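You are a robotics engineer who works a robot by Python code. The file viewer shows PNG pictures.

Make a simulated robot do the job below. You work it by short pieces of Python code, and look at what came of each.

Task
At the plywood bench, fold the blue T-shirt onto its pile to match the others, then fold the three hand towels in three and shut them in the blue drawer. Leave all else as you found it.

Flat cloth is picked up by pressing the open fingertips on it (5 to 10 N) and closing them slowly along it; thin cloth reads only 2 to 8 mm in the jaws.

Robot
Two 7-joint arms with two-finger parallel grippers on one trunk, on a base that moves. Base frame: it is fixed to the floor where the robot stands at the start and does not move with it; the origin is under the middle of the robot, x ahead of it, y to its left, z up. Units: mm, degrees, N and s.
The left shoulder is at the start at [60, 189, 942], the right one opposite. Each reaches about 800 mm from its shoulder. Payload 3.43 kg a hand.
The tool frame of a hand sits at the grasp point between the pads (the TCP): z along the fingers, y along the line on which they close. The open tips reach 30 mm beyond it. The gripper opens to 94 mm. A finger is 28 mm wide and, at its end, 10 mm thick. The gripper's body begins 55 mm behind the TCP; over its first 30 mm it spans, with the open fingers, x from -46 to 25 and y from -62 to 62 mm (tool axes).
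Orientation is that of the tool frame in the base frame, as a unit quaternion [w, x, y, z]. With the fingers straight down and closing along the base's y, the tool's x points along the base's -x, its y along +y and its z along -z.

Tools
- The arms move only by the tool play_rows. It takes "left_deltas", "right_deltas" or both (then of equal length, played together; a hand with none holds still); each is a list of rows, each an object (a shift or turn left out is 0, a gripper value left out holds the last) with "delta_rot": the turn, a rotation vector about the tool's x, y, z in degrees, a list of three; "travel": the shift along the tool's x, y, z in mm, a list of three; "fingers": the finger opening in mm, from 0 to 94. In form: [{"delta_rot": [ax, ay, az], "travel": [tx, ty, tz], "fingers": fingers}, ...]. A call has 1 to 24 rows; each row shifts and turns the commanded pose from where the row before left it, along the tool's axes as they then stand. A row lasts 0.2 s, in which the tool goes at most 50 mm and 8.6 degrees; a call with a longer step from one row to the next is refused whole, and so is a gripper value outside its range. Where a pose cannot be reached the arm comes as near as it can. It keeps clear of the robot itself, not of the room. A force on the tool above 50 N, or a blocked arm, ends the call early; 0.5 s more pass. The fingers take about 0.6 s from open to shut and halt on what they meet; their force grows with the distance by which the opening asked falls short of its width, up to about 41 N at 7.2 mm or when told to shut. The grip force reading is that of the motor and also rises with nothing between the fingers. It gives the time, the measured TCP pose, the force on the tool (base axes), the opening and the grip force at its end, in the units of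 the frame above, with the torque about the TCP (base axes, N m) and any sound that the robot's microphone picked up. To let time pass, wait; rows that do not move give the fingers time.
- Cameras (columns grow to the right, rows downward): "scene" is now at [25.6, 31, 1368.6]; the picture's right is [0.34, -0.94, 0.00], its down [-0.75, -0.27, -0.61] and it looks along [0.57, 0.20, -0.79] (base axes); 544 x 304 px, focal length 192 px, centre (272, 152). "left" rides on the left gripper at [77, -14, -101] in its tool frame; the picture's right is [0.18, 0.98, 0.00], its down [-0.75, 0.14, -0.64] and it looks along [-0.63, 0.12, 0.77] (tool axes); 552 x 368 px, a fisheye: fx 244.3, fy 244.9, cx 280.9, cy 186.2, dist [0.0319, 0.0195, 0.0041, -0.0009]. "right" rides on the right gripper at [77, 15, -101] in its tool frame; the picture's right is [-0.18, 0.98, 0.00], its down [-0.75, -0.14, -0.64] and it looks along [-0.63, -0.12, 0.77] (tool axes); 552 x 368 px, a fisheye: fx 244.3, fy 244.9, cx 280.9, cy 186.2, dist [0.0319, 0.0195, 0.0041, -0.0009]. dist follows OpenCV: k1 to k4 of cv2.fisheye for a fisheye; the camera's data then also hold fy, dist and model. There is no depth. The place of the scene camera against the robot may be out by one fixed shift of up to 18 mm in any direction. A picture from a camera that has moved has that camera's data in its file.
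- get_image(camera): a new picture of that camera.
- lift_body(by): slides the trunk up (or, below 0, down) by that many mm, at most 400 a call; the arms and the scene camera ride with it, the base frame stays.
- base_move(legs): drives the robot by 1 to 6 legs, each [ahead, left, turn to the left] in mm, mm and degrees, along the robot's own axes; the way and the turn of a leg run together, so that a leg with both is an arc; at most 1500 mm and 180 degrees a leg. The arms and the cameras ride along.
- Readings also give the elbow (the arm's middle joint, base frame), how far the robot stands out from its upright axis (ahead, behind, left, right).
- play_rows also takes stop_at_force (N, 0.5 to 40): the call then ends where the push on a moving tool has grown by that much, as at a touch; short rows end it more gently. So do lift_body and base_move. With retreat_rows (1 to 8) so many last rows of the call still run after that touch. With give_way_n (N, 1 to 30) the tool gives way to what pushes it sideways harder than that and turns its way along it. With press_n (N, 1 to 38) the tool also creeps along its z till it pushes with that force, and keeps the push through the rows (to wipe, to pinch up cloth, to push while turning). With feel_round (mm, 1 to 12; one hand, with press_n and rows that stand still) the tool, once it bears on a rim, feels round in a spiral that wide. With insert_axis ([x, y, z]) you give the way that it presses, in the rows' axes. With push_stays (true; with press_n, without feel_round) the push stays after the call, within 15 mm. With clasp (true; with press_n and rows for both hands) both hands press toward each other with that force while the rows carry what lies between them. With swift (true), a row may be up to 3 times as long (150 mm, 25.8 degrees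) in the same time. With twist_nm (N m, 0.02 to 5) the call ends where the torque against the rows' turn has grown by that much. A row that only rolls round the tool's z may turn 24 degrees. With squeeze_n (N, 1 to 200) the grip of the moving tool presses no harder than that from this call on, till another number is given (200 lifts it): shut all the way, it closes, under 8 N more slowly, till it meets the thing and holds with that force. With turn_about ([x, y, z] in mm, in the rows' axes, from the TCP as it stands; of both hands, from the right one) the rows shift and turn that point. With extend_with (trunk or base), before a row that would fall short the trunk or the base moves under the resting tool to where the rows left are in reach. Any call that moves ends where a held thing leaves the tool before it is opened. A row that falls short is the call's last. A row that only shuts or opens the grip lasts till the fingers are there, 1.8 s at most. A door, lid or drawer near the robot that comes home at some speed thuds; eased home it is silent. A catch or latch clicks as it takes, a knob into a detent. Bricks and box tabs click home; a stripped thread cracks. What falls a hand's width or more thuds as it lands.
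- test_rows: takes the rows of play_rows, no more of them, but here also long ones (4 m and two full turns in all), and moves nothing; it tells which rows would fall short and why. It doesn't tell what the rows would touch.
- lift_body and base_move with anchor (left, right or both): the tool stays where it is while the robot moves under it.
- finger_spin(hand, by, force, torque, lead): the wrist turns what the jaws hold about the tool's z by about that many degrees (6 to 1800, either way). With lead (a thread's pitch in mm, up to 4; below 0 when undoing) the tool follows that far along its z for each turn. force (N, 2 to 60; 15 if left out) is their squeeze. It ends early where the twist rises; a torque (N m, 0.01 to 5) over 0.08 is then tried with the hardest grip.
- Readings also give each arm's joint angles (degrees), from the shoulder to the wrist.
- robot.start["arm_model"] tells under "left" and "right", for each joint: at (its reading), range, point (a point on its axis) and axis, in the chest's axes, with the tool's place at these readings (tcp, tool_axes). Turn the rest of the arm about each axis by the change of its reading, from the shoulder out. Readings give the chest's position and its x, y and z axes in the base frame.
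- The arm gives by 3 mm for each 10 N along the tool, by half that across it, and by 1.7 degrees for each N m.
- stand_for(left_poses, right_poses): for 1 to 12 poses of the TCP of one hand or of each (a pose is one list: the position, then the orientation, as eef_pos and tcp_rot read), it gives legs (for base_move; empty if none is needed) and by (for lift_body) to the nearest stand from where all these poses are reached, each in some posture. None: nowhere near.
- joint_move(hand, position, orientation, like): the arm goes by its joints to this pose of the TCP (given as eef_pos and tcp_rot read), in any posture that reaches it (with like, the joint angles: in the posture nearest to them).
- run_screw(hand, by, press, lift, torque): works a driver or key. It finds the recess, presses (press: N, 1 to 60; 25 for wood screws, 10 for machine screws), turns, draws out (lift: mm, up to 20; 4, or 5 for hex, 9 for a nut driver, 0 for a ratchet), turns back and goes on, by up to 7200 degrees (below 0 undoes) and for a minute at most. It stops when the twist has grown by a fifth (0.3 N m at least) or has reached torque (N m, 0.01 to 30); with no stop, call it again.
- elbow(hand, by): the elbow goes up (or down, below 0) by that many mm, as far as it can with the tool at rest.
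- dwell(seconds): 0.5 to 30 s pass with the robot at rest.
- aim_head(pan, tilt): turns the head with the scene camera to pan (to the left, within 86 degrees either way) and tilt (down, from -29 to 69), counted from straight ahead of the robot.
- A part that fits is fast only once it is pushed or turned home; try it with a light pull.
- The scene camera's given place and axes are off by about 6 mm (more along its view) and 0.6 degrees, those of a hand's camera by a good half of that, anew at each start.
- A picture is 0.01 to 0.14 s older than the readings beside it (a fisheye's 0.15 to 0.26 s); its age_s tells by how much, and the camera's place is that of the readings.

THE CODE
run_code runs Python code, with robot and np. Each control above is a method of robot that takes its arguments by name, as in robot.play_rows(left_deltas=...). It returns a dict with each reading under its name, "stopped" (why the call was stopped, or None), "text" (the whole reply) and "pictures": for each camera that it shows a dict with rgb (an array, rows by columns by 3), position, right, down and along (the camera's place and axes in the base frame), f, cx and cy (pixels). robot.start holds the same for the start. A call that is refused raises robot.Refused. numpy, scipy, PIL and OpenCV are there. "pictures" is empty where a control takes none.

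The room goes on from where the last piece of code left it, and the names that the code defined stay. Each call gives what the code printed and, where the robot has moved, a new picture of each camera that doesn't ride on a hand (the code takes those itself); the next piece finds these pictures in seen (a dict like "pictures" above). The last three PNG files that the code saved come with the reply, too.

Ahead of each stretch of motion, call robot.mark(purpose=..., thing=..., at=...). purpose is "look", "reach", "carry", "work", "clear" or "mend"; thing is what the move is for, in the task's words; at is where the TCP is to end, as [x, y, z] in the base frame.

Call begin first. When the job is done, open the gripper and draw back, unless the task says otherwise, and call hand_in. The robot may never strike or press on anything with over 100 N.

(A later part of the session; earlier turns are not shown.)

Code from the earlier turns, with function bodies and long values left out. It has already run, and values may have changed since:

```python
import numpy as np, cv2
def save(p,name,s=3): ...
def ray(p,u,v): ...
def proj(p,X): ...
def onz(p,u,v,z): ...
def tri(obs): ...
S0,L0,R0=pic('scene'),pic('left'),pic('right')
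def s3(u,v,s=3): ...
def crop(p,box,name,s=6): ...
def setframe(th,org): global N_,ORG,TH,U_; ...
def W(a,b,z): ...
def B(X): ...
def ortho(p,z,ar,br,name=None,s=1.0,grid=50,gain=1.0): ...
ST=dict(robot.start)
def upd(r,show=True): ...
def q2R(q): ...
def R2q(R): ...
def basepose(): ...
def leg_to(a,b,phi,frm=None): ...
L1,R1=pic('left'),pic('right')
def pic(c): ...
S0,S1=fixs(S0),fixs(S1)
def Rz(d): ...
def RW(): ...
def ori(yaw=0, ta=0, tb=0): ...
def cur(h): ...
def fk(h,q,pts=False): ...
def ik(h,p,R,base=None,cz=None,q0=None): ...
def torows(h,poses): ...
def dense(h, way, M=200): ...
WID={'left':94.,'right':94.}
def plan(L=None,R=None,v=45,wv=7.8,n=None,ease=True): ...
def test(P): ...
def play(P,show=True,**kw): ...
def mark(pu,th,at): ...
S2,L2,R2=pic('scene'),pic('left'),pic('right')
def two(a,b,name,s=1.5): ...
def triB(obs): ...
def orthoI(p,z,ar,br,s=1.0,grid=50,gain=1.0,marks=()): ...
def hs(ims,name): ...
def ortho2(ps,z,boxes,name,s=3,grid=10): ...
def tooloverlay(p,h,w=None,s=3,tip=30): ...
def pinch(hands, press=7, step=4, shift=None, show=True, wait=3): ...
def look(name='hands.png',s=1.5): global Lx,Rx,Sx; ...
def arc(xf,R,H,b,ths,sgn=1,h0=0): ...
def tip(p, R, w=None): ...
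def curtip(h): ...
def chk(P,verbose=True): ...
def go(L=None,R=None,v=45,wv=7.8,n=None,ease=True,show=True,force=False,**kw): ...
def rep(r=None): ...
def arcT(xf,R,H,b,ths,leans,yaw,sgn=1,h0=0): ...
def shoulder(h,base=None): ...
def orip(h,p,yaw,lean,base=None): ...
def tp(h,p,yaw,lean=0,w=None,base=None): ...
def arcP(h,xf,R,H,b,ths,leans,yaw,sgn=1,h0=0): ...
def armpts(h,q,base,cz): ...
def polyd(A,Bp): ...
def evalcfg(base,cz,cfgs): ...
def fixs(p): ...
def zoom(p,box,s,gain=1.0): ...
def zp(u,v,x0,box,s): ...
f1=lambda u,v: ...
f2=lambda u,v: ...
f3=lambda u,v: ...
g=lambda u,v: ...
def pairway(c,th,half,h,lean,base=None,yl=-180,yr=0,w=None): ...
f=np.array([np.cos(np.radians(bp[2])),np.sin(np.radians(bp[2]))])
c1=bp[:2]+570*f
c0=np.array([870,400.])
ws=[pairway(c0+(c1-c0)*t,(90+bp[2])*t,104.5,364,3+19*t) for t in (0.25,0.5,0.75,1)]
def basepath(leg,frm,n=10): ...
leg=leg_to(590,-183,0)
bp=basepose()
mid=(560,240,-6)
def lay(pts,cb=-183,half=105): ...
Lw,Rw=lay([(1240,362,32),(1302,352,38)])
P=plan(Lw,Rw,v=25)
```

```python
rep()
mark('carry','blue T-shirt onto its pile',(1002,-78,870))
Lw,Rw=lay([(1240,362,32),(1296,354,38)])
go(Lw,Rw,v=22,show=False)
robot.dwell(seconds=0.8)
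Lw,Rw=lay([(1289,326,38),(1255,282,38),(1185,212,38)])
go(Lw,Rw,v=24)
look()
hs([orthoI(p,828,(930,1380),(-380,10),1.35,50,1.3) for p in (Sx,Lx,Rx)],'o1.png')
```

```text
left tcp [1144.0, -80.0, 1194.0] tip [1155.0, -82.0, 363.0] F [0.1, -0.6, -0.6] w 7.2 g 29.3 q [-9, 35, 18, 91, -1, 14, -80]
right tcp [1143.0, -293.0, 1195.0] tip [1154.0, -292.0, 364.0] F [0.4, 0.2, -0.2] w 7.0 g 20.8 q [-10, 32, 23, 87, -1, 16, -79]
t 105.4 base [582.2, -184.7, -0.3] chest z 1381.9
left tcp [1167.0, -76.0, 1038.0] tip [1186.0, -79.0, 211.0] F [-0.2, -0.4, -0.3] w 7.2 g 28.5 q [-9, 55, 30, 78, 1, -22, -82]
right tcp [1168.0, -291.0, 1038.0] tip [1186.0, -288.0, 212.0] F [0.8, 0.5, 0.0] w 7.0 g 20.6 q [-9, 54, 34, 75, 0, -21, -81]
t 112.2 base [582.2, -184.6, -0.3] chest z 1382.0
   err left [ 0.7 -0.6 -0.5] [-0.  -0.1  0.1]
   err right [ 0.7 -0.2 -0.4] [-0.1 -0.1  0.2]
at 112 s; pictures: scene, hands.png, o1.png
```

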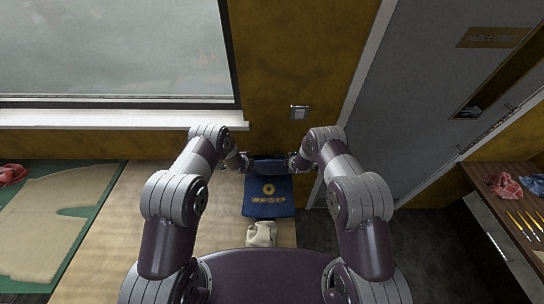

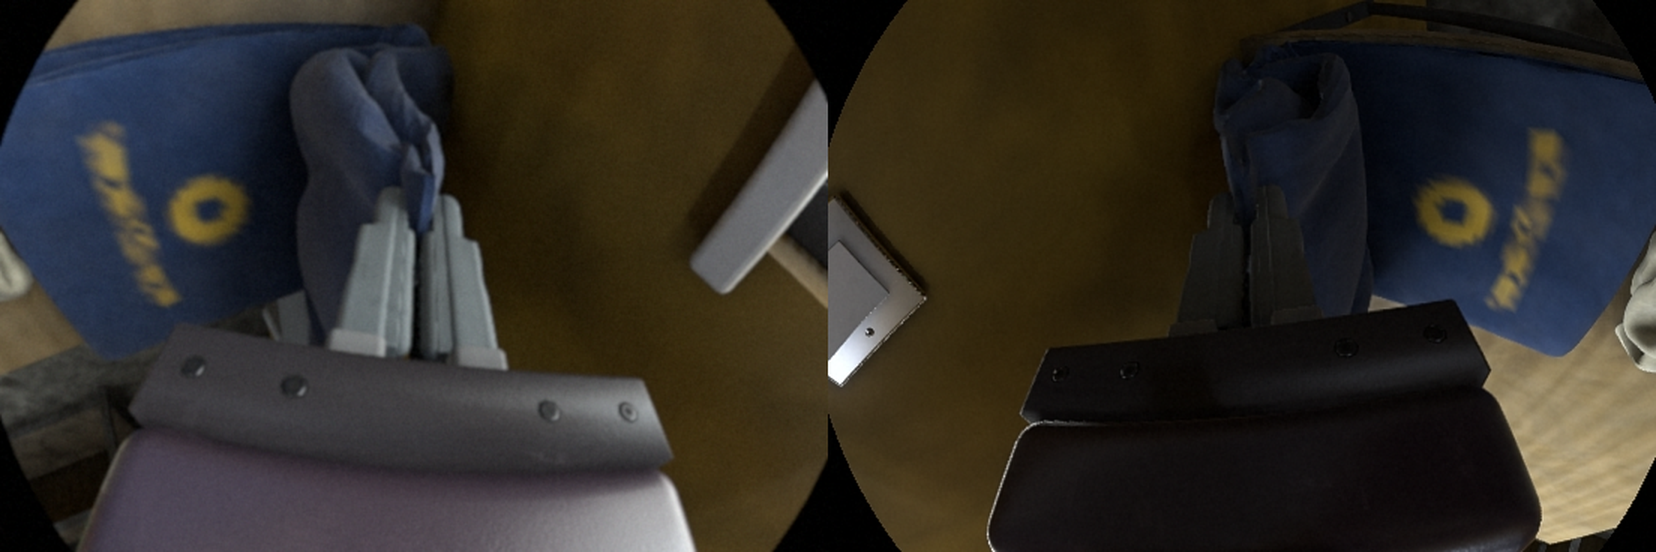

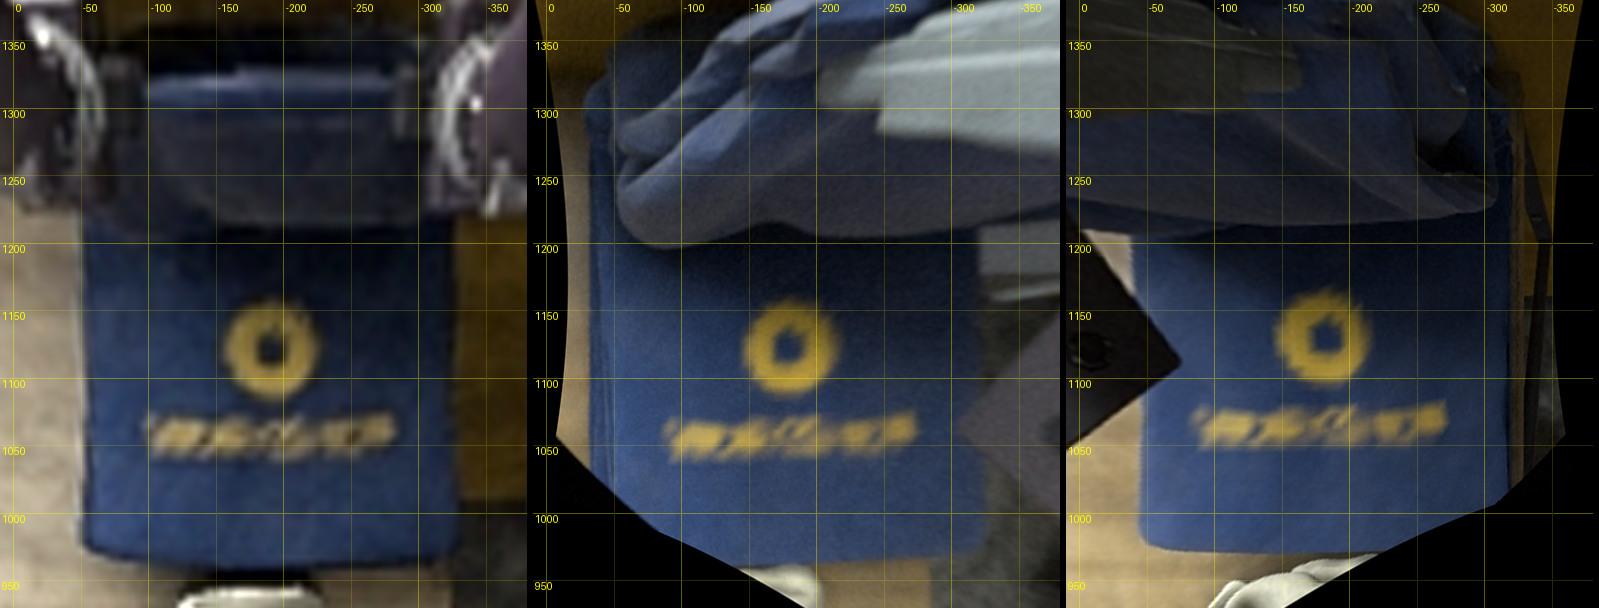

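```python
Lw,Rw=lay([(1110,148,38),(1045,88,36),(1012,50,34)])
go(Lw,Rw,v=26)
look()
hs([orthoI(p,835,(930,1380),(-380,10),1.35,50,1.3) for p in (Sx,Lx,Rx)],'o1.png')
```

```text
left tcp [997.0, -74.0, 879.0] tip [1014.0, -77.0, 52.0] F [2.7, 0.3, 5.3] w 7.8 g 30.5 q [-12, 76, 39, 80, 0, -51, -78]
right tcp [997.0, -291.0, 879.0] tip [1014.0, -287.0, 51.0] F [2.8, 1.4, 3.3] w 7.5 g 22.1 q [-14, 72, 48, 72, 1, -48, -77]
t 115.1 base [582.3, -184.6, -0.3] chest z 1380.5
   err left [1.5 0.7 1.3] [ 0.2 -0.9 -0.2]
   err right [1.5 0.8 0.7] [-0.  -0.7 -0.5]
at 115 s; pictures: scene, hands.png, o1.png
```

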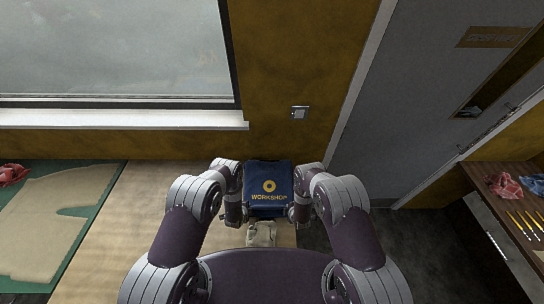

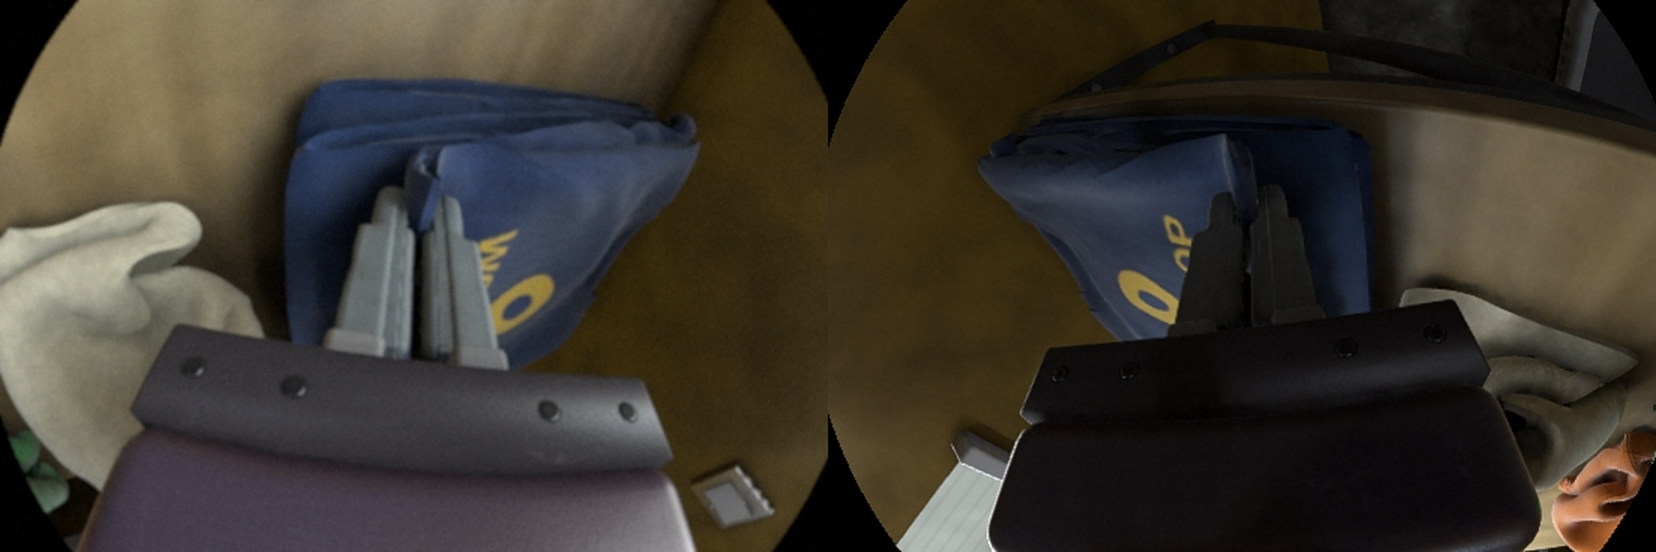

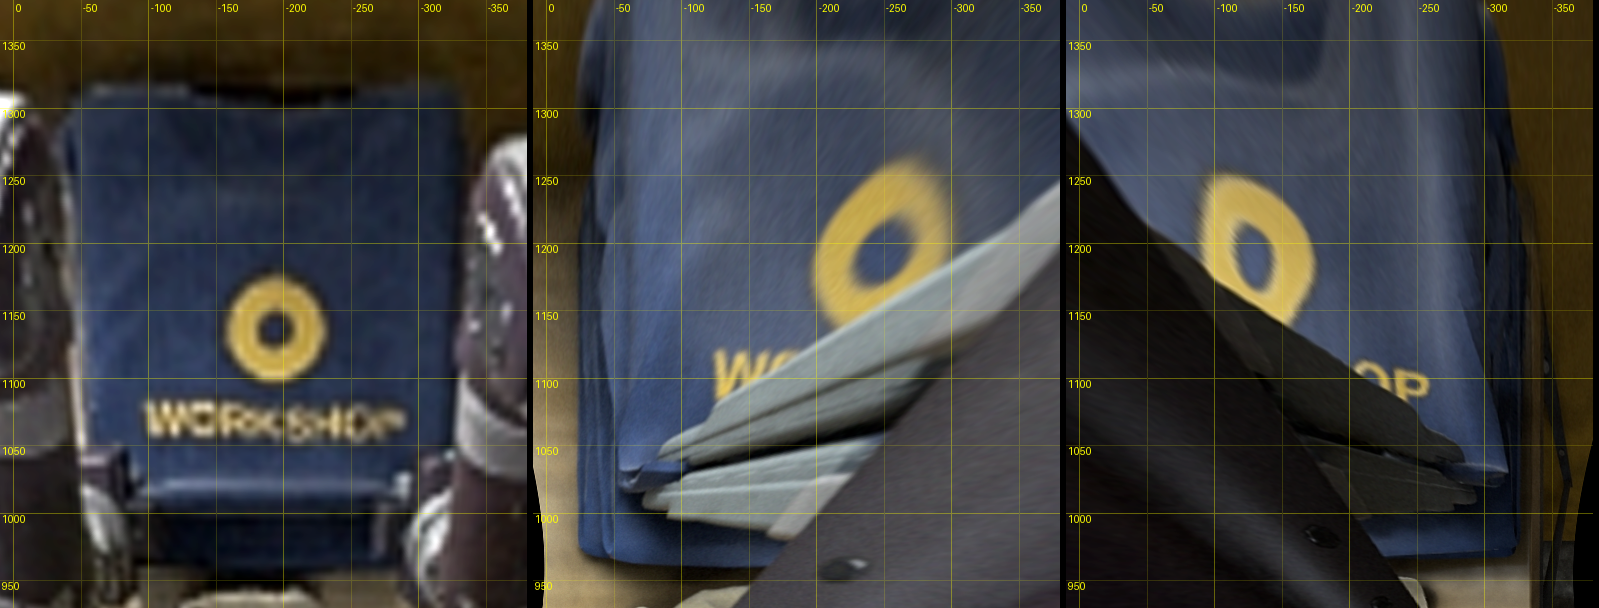

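```python
mark('clear','blue T-shirt: let go on the pile',(960,-78,1000))
pts=[(1008,58,30,20),(988,60,20,28),(972,68,12,34),(960,170,0,50)]
Lw=[tp('left',(a,-78,h),-90,l,w) for a,h,l,w in pts]; Rw=[tp('right',(a,-288,h),90,l,w) for a,h,l,w in pts]
go(Lw,Rw,v=26,wv=6)
look()
hs([orthoI(p,845,(930,1380),(-380,10),1.35,50,1.3) for p in (Sx,Lx,Rx)],'o1.png')
Sd,Ld,Rd=Sx,Lx,Rx
```

```text
left tcp [960.0, -77.0, 1002.0] tip [960.0, -77.0, 169.0] F [-0.2, 0.4, -0.1] w 48.7 g 0.0 q [-14, 52, 25, 101, 1, 2, -76]
right tcp [960.0, -287.0, 1002.0] tip [960.0, -287.0, 170.0] F [0.3, -0.3, 0.3] w 48.4 g 0.1 q [-15, 54, 23, 103, 7, 1, -82]
t 118.3 base [582.2, -184.6, -0.3] chest z 1380.3
   err left [ 0.4  1.2 -1. ] [0.2 0.9 0.3]
   err right [-0.   0.9 -0.5] [-0.1  0.5  0.4]
at 118 s; pictures: scene, hands.png, o1.png
```

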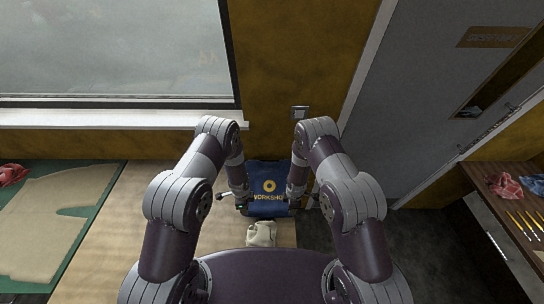

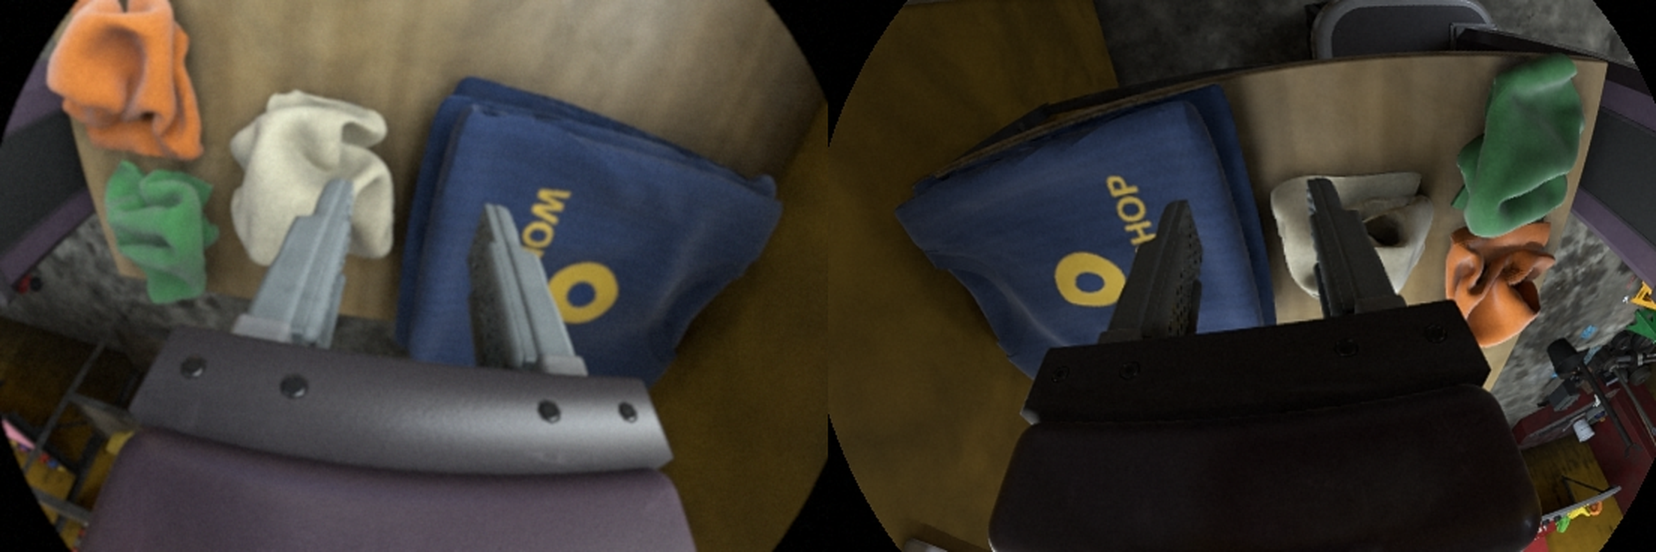

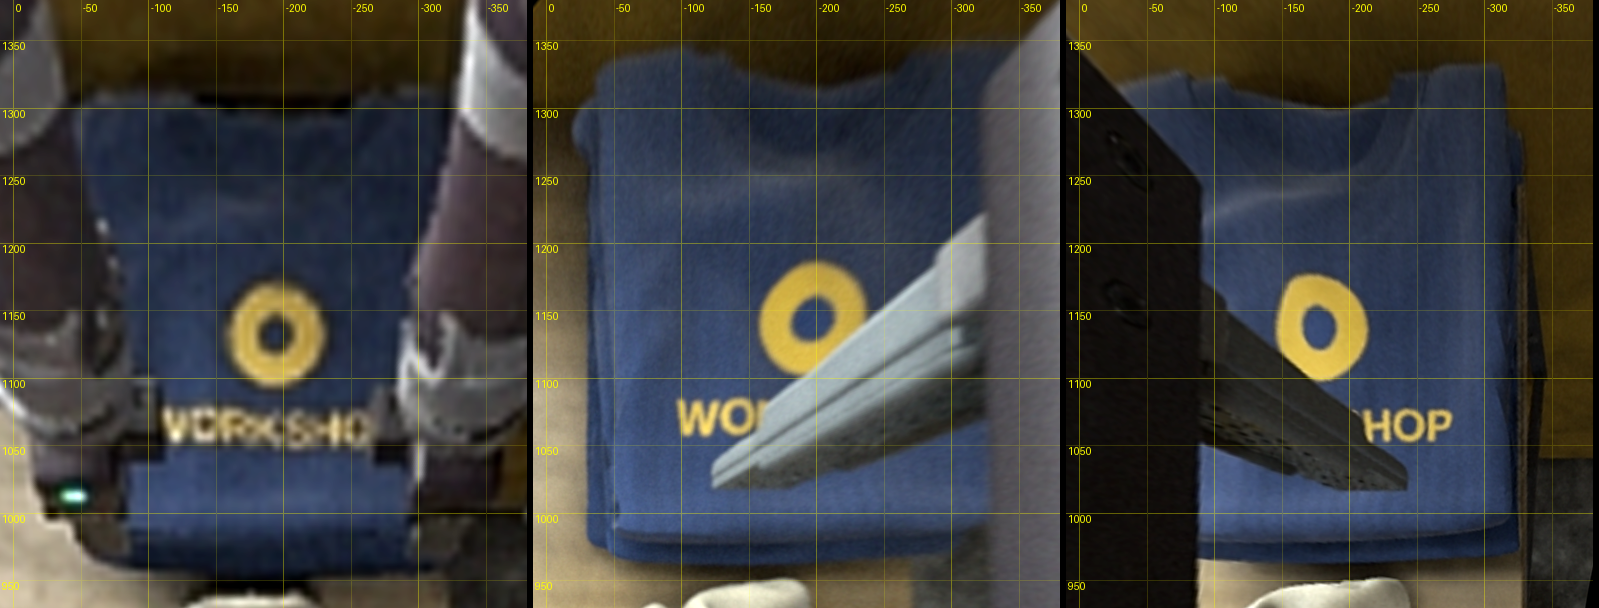

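```python
print('logo',triB([(Ld,*s3(583,292,1.5)),(Rd,*s3(1089-828,279,1.5))]))
print('collar L',triB([(Ld,*s3(744,262,1.5)),(Rd,*s3(1008-828,354,1.5))]),'collar R',triB([(Ld,*s3(677,352,1.5)),(Rd,*s3(937-828,266,1.5))]))
hs([zoom(Ld,(20,0,290,230),3,1.1),zoom(Rd,(280,20,530,250),3,2.0)],'c1.png')
hs([zoom(R1,(70,130,200,230),6,1.2),zoom(S0,(265,65,360,135),8,1.2)],'c2.png')
```

```text
logo (array([1133.5, -185.6,  853.6]), [3.3, 3.3])
collar L (array([1294.9, -104. ,  864.9]), [2.5, 2.5]) collar R (array([1303.3, -242.4,  862.5]), [4.1, 4.1])
at 118 s; pictures: c1.png, c2.png
```

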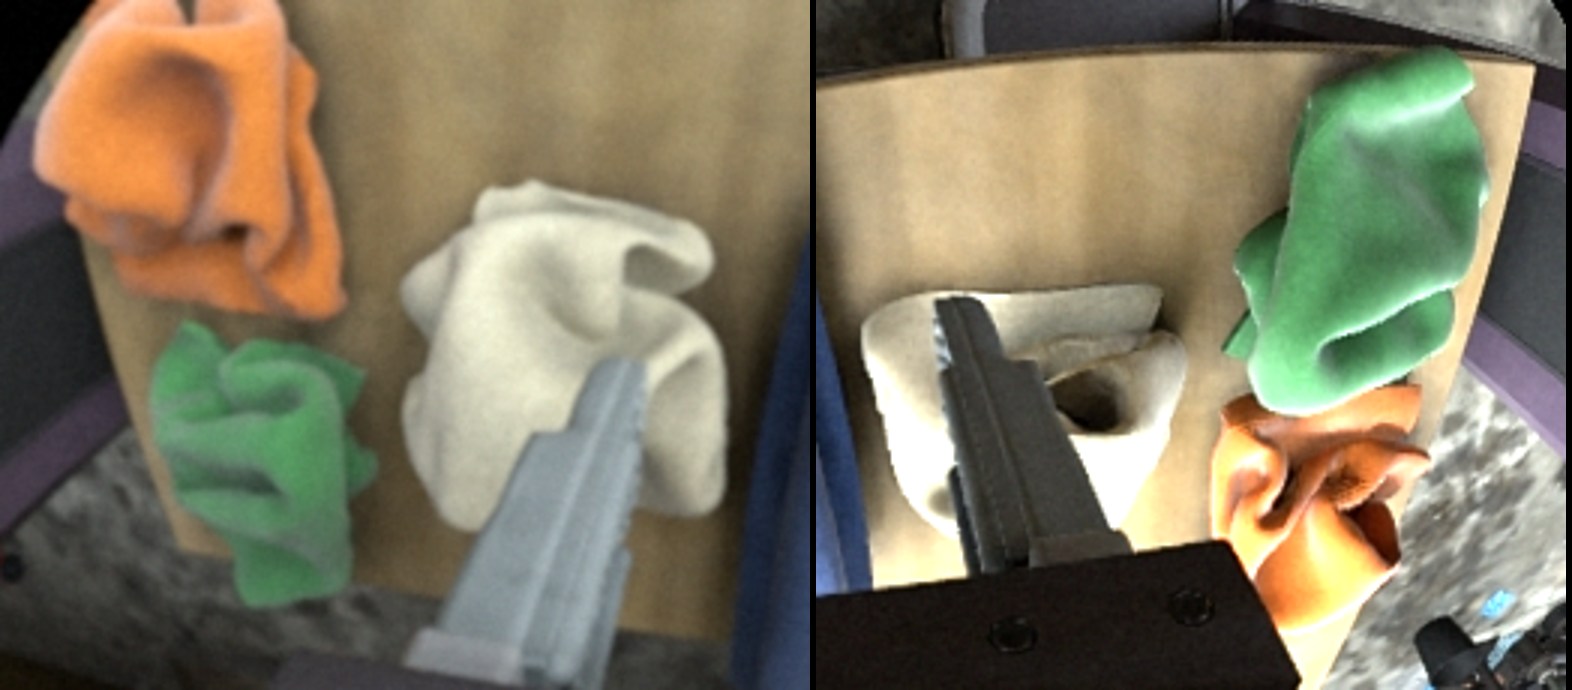

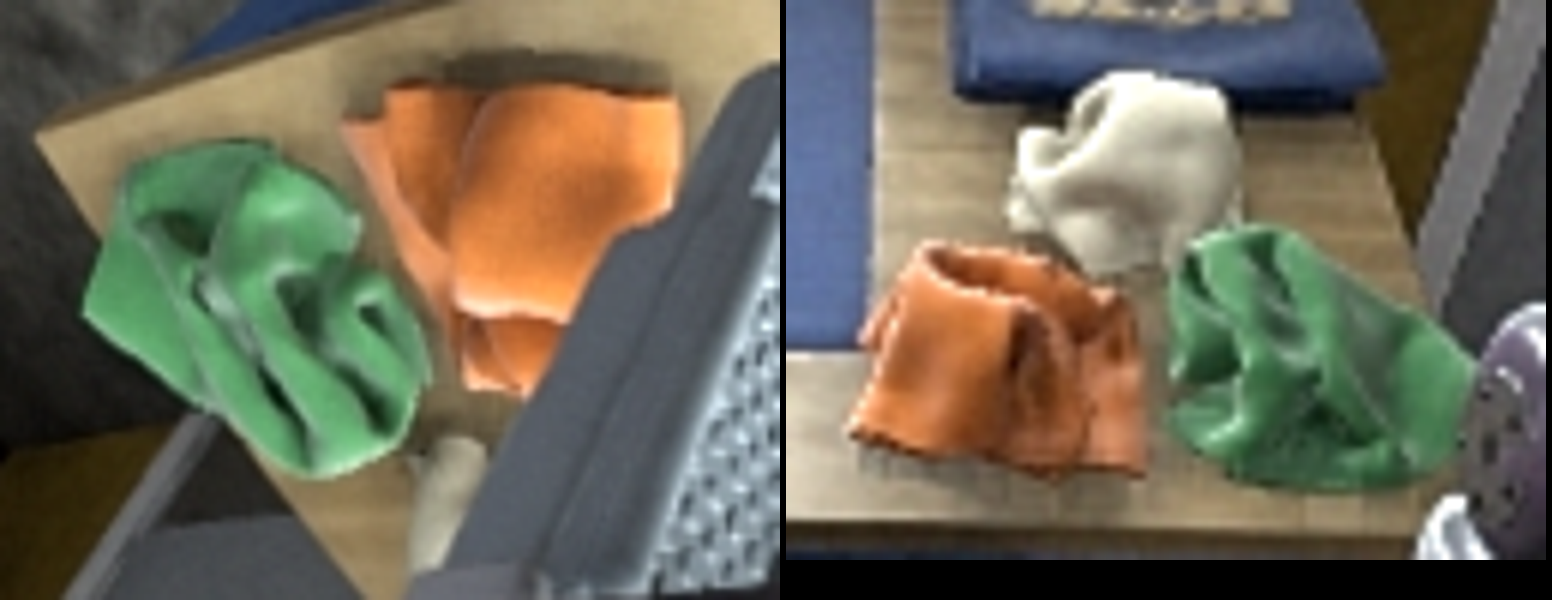

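```python
hs([zoom(S0,(235,120,345,160),7,1.5),zoom(R1,(95,80,250,145),5,1.5)],'c1.png')
hs([zoom(S1,(295,188,400,218),7,1.5),zoom(L0,(30,120,290,215),3,1.5)],'c2.png')
```

```text
at 118 s; pictures: c1.png, c2.png
```

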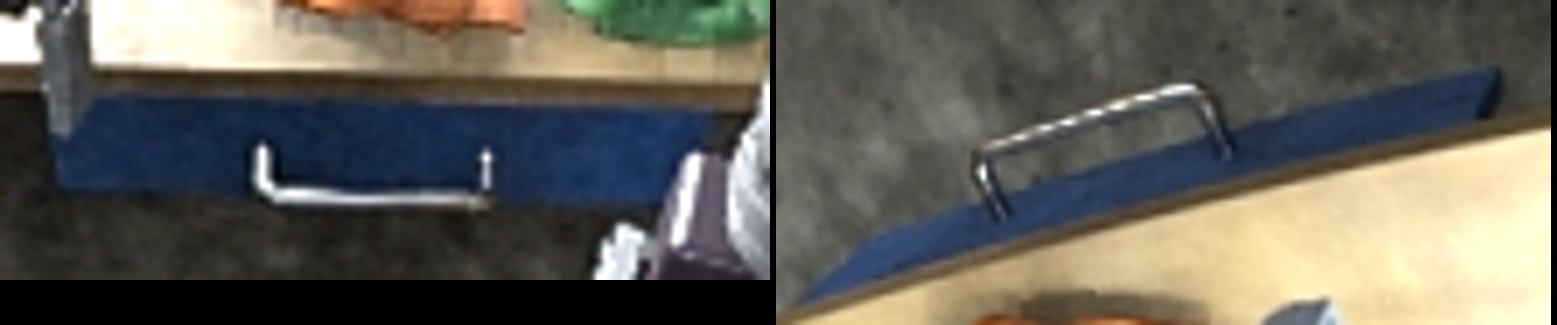

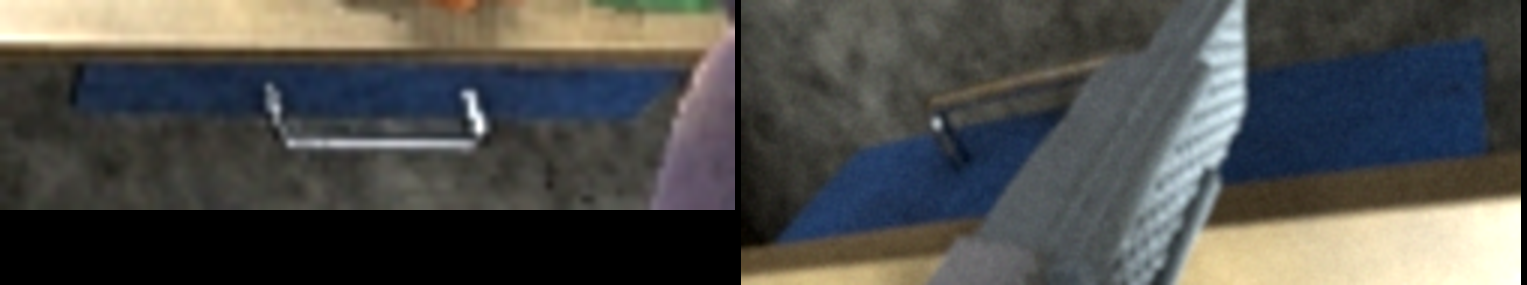

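```python
a0=lambda u,v:(S0,*zp(u,v,0,(235,120),7)); a1=lambda u,v:(R1,*zp(u,v,776,(95,80),5)); a2=lambda u,v:(S1,*zp(u,v,0,(295,188),7)); a3=lambda u,v:(L0,*zp(u,v,741,(30,120),3))
print('bar L',triB([a0(263,194),a1(1200,85),a2(286,143)]),'bar R',triB([a0(486,203),a1(975,160),a2(482,143),a3(929,106)]))
print('foot L',triB([a0(263,148),a1(1227,155),a2(271,90)]),'foot R',triB([a0(488,152),a1(1002,217),a2(470,95),a3(962,166)]))
print('front BL',triB([a0(58,188),a1(1495,67),a2(78,114),a3(1482,40)]),'front BR',triB([a1(863,241),a2(632,120),a3(860,148)]))
```

```text
bar L (array([560.2,   8.8, 714.8]), [4.1, 4.2, 3.2]) bar R (array([ 562.3, -130.4,  712.9]), [1.2, 1.0, 3.6, 3.6])
foot L (array([598.6,   9.9, 714.2]), [4.0, 3.2, 2.2]) foot R (array([ 599. , -132. ,  713.9]), [4.8, 3.4, 5.6, 4.8])
front BL (array([596.9, 145.8, 676.8]), [2.4, 2.3, 6.1, 6.4]) front BR (array([ 596.2, -262.7,  673.9]), [1.4, 4.3, 4.2])
at 118 s; pictures: none, as the robot has not moved
```

```python
def barpose(a,lean,w=None,short=15):
    R=ori(90,lean); return (np.array([a,-60,714.])-short*R[:,2],R,w)
for ba in (-140,-90,-40):
  for cz in (1100,1183):
    out=[]
    for a in (561,400,240):
        p,R,_=barpose(a,55); q,e,er=ik('right',p,R,[ba,129,0],cz,[0,80,40,80,0,-60,-90]); out.append((q[[1,2,3,5]].astype(int).tolist(),round(e+4*er)))
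    print(ba,cz,out)
```

```text
-140 1100 [([82, 16, 56, -28], 0), ([63, 36, 86, -61], 0), ([61, 53, 101, -90], 0)]
-140 1183 [([106, 5, 37, -23], 0), ([81, 33, 71, -60], 0), ([79, 50, 83, -87], 0)]
-90 1100 [([74, 23, 67, -39], 0), ([61, 41, 93, -70], 0), ([63, 59, 102, -100], 0)]
-90 1183 [([93, 17, 52, -37], 0), ([79, 39, 76, -69], 0), ([81, 55, 84, -96], 0)]
-40 1100 [([68, 30, 77, -49], 0), ([60, 46, 98, -79], 0), ([67, 66, 101, -109], 0)]
-40 1183 [([86, 25, 62, -48], 0), ([78, 44, 80, -77], 0), ([85, 60, 83, -103], 0)]
at 118 s; pictures: none, as the robot has not moved
```

```python
hs([orthoI(L2,0,(-1100,600),(-700,900),0.42,100,gain=1.8),orthoI(R2,0,(-1100,600),(-700,900),0.42,100,gain=1.8)],'o1.png')
```

```text
at 118 s; pictures: o1.png
```

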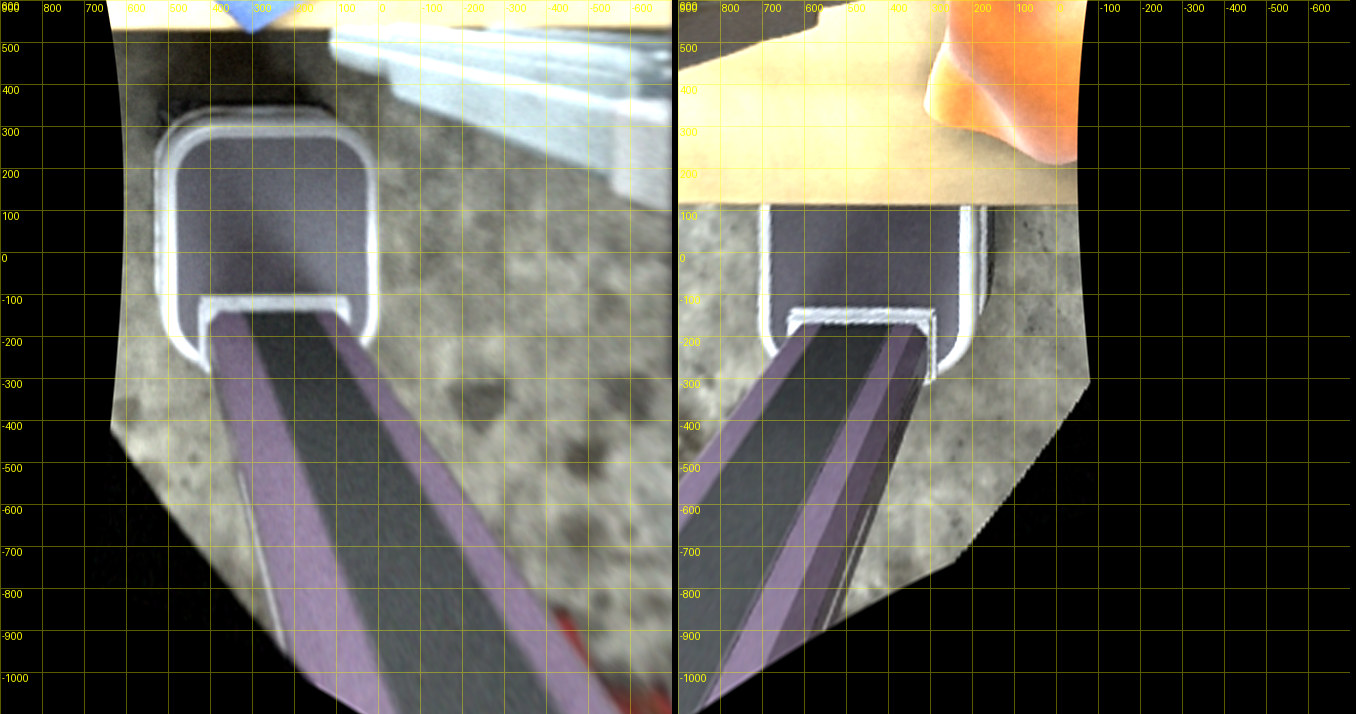

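```python
mark('reach','blue drawer: its handle',(549,-60,722))
r=upd(robot.base_move(legs=[leg_to(-90,129,0)]),False)
r=upd(robot.lift_body(by=-200,anchor='left'))
bp=basepose(); print(shoulder('right'))
p0,_=cur('right')
go(R=[tp('right',(370,-55,-20),90,12,40),barpose(440,38,34),barpose(495,55,34)])
look()
save(Sx,'scene.png')
Se,Le,Re=Sx,Lx,Rx
```

```text
left tcp [270.0, 246.0, 1003.0] tip [269.0, 246.0, 170.0] F [-0.2, 0.2, 0.7] w 48.7 g 0.0 q [-14, 18, 24, 112, 0, 27, -76]
right tcp [273.0, 35.0, 803.0] tip [273.0, 35.0, -30.0] F [0.2, -0.2, 0.5] w 48.4 g 0.1 q [-15, 52, 30, 97, 12, 2, -88]
t 129.9 base [-99.3, 132.3, 1.0] chest z 1188.5
[-37.02347947 -55.62913308]
left tcp [270.0, 245.0, 1002.0] tip [269.0, 245.0, 169.0] F [-0.4, 0.4, 0.0] w 48.7 g 0.1 q [-14, 14, 28, 110, 0, 29, -76]
right tcp [483.0, -59.0, 722.0] tip [507.0, -59.0, -98.0] F [0.8, -1.3, 0.6] w 33.3 g 0.1 q [1, 92, 11, 74, -1, -51, -90]
t 132.4 base [-99.3, 132.3, 1.0] chest z 1181.8
   err right [ 0.2  0.5 -0.1] [ 0.1  0.3 -0. ]
at 132 s; pictures: scene, hands.png, scene.png
```

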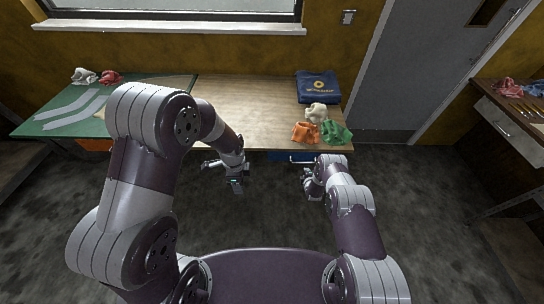

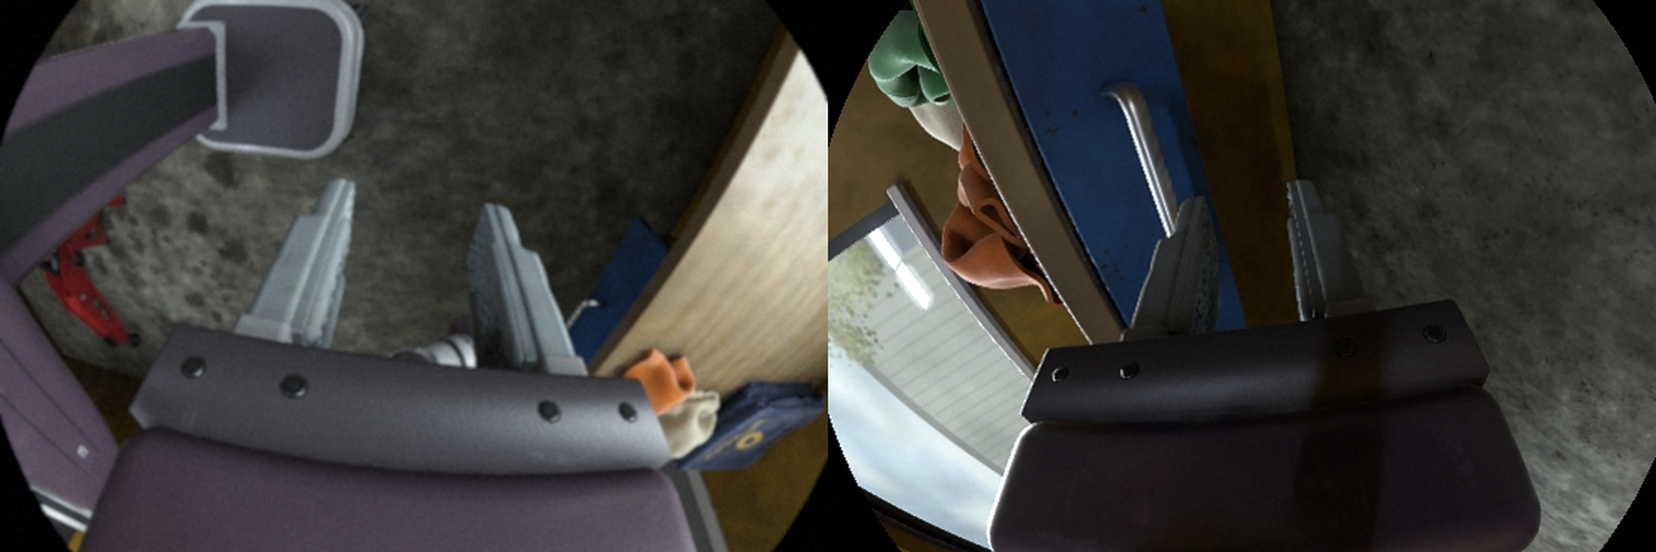

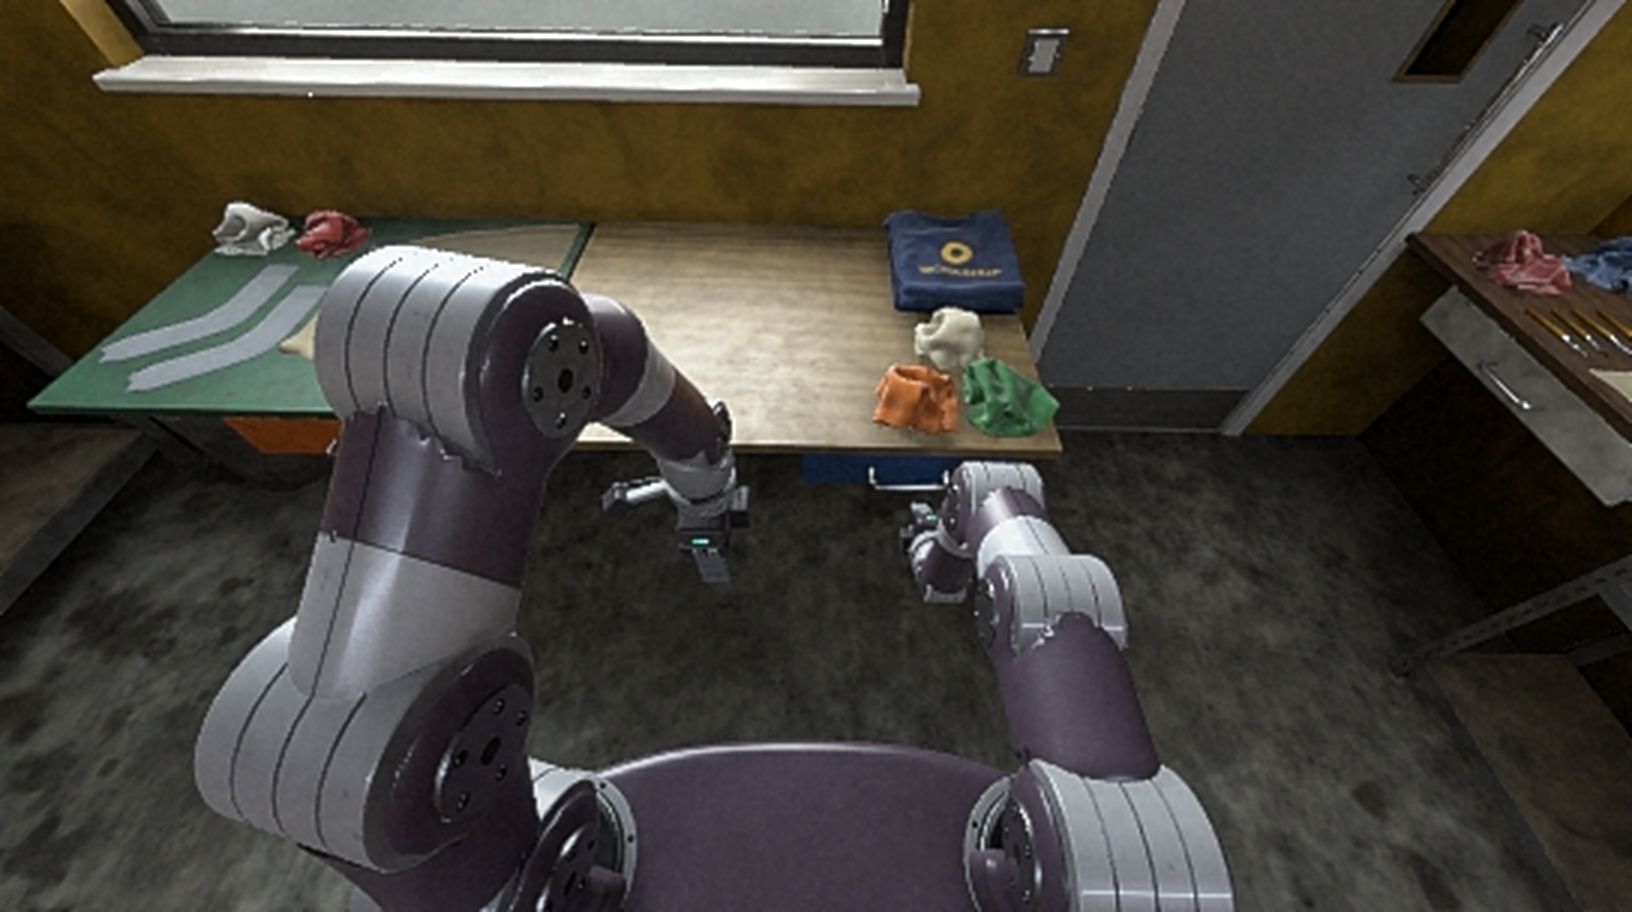

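```python
X,e=triB([(Re,*s3(1127-828,90,1.5)),a0(486,203),a1(975,160),a2(482,143)]); print('bar R end',X,e)
for uv in ((1150,160),(1168,215)):
    o,d=ray(Re,*s3(uv[0]-828,uv[1],1.5)); o=B(o); d=RW().T@d; print((o+d*(561-o[0])/d[0]).round(1))
```

```text
bar R end [ 556.8 -124.1  722.1] [4.6, 6.1, 3.8, 1.8]
[561.  -83.6 722. ]
[561.  -52.1 722.6]
at 132 s; pictures: none, as the robot has not moved
```

```python
def barpose(a,lean,w=None,short=15,z=720):
    R=ori(90,lean); return (np.array([a,-60,z])-short*R[:,2],R,w)
go(R=[barpose(559,55,None,45),barpose(559,55,None,15)],v=22,show=False)
r=upd(robot.play_rows(right_deltas=[{'fingers':0}],squeeze_n=30)); WID['right']=0.
look()
```

```text
left tcp [270.0, 246.0, 1002.0] tip [269.0, 246.0, 169.0] F [-0.1, 0.3, 0.2] w 48.7 g 0.2 q [-14, 14, 28, 110, 0, 29, -76]
right tcp [549.0, -60.0, 733.0] tip [574.0, -60.0, -87.0] F [3.4, 0.4, 7.6] w 11.9 g 25.1 q [1, 98, 4, 61, -1, -38, -90]
t 135.2 base [-99.2, 132.4, 1.0] chest z 1181.8
at 135 s; pictures: scene, hands.png
```

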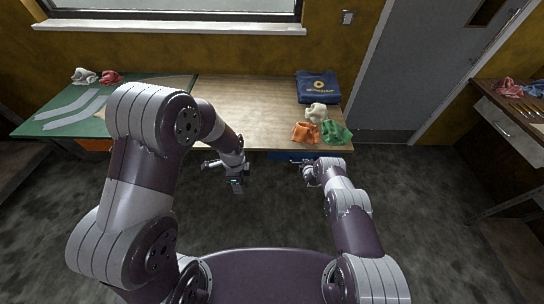

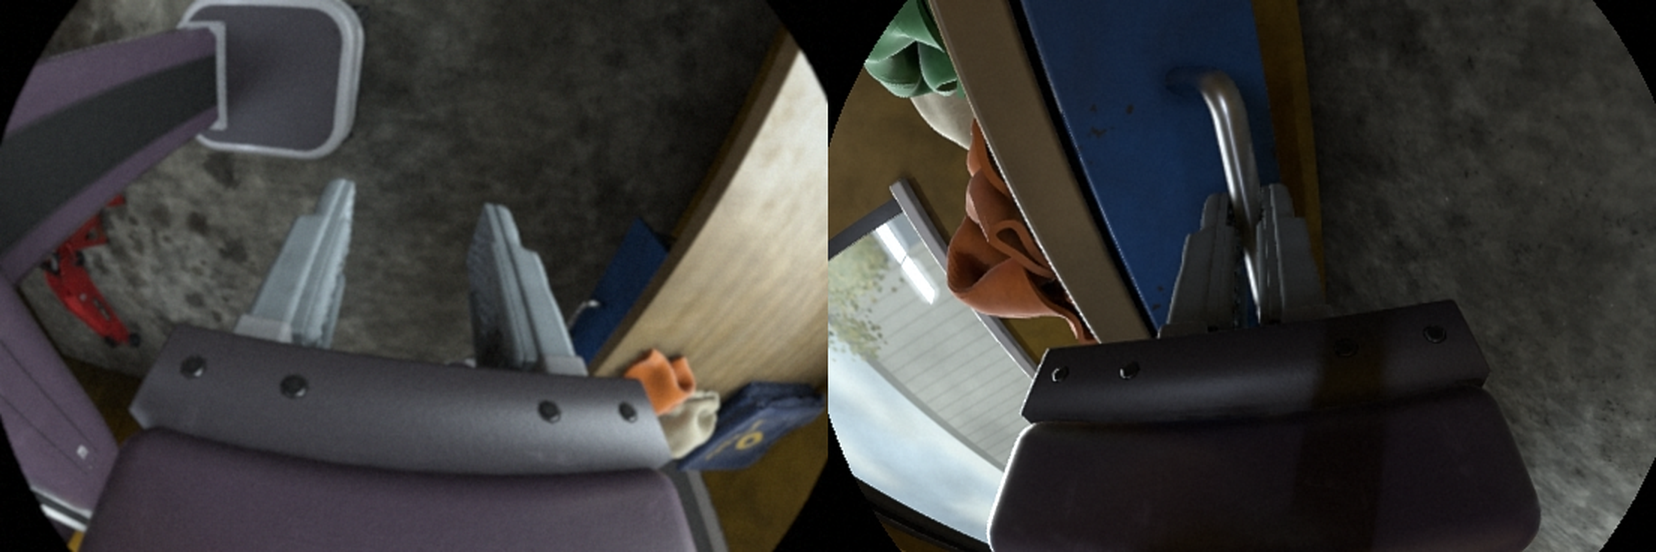

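```python
mark('work','blue drawer: pull it open',(230,-60,735))
p,R=cur('right')
r=go(R=[(p+[-200,0,2],R)],v=25,give_way_n=6)
if not r['stopped'] and abs(ST['right_ft_force'][0])<15:
    p,R=cur('right')
    r=go(R=[(p+[-120,0,0],R)],v=12,stop_at_force=10,ease=False)
look()
save(Sx,'scene.png')
```

```text
left tcp [270.0, 245.0, 1002.0] tip [270.0, 245.0, 169.0] F [0.0, 0.2, 0.0] w 48.7 g 0.0 q [-14, 14, 28, 110, 0, 29, -76]
right tcp [349.0, -60.0, 734.0] tip [375.0, -60.0, -85.0] F [3.9, -1.7, -10.6] w 11.9 g 24.7 q [2, 84, 28, 91, -1, -82, -91]
t 137.7 base [-99.3, 132.3, 1.0] chest z 1181.8
   err right [ 0.6 -0.1 -1. ] [ 0.1 -2.2 -0.2]
STOPPED: stopped in row 4 (right hand): the force on the tool changed by as much as was asked; the commanded pose now lies on the row's line, as far along as the tool got
left tcp [270.0, 245.0, 1002.0] tip [270.0, 245.0, 169.0] F [0.0, 0.3, -0.1] w 48.7 g 0.0 q [-14, 14, 28, 110, 0, 29, -76]
right tcp [311.0, -60.0, 734.0] tip [337.0, -60.0, -85.0] F [-2.3, -3.3, -15.7] w 11.9 g 24.9 q [1, 84, 32, 94, 0, -88, -91]
t 139.9 base [-99.4, 132.3, 1.0] chest z 1181.5
  | stopped in row 4 (right hand): the force on the tool changed by as much as was asked; the commanded pose now lies on the row's line, as far along as the tool got
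   err right [82.   0.1  0.2] [-0.1  0.5 -0.1]
at 140 s; pictures: scene, hands.png, scene.png
```

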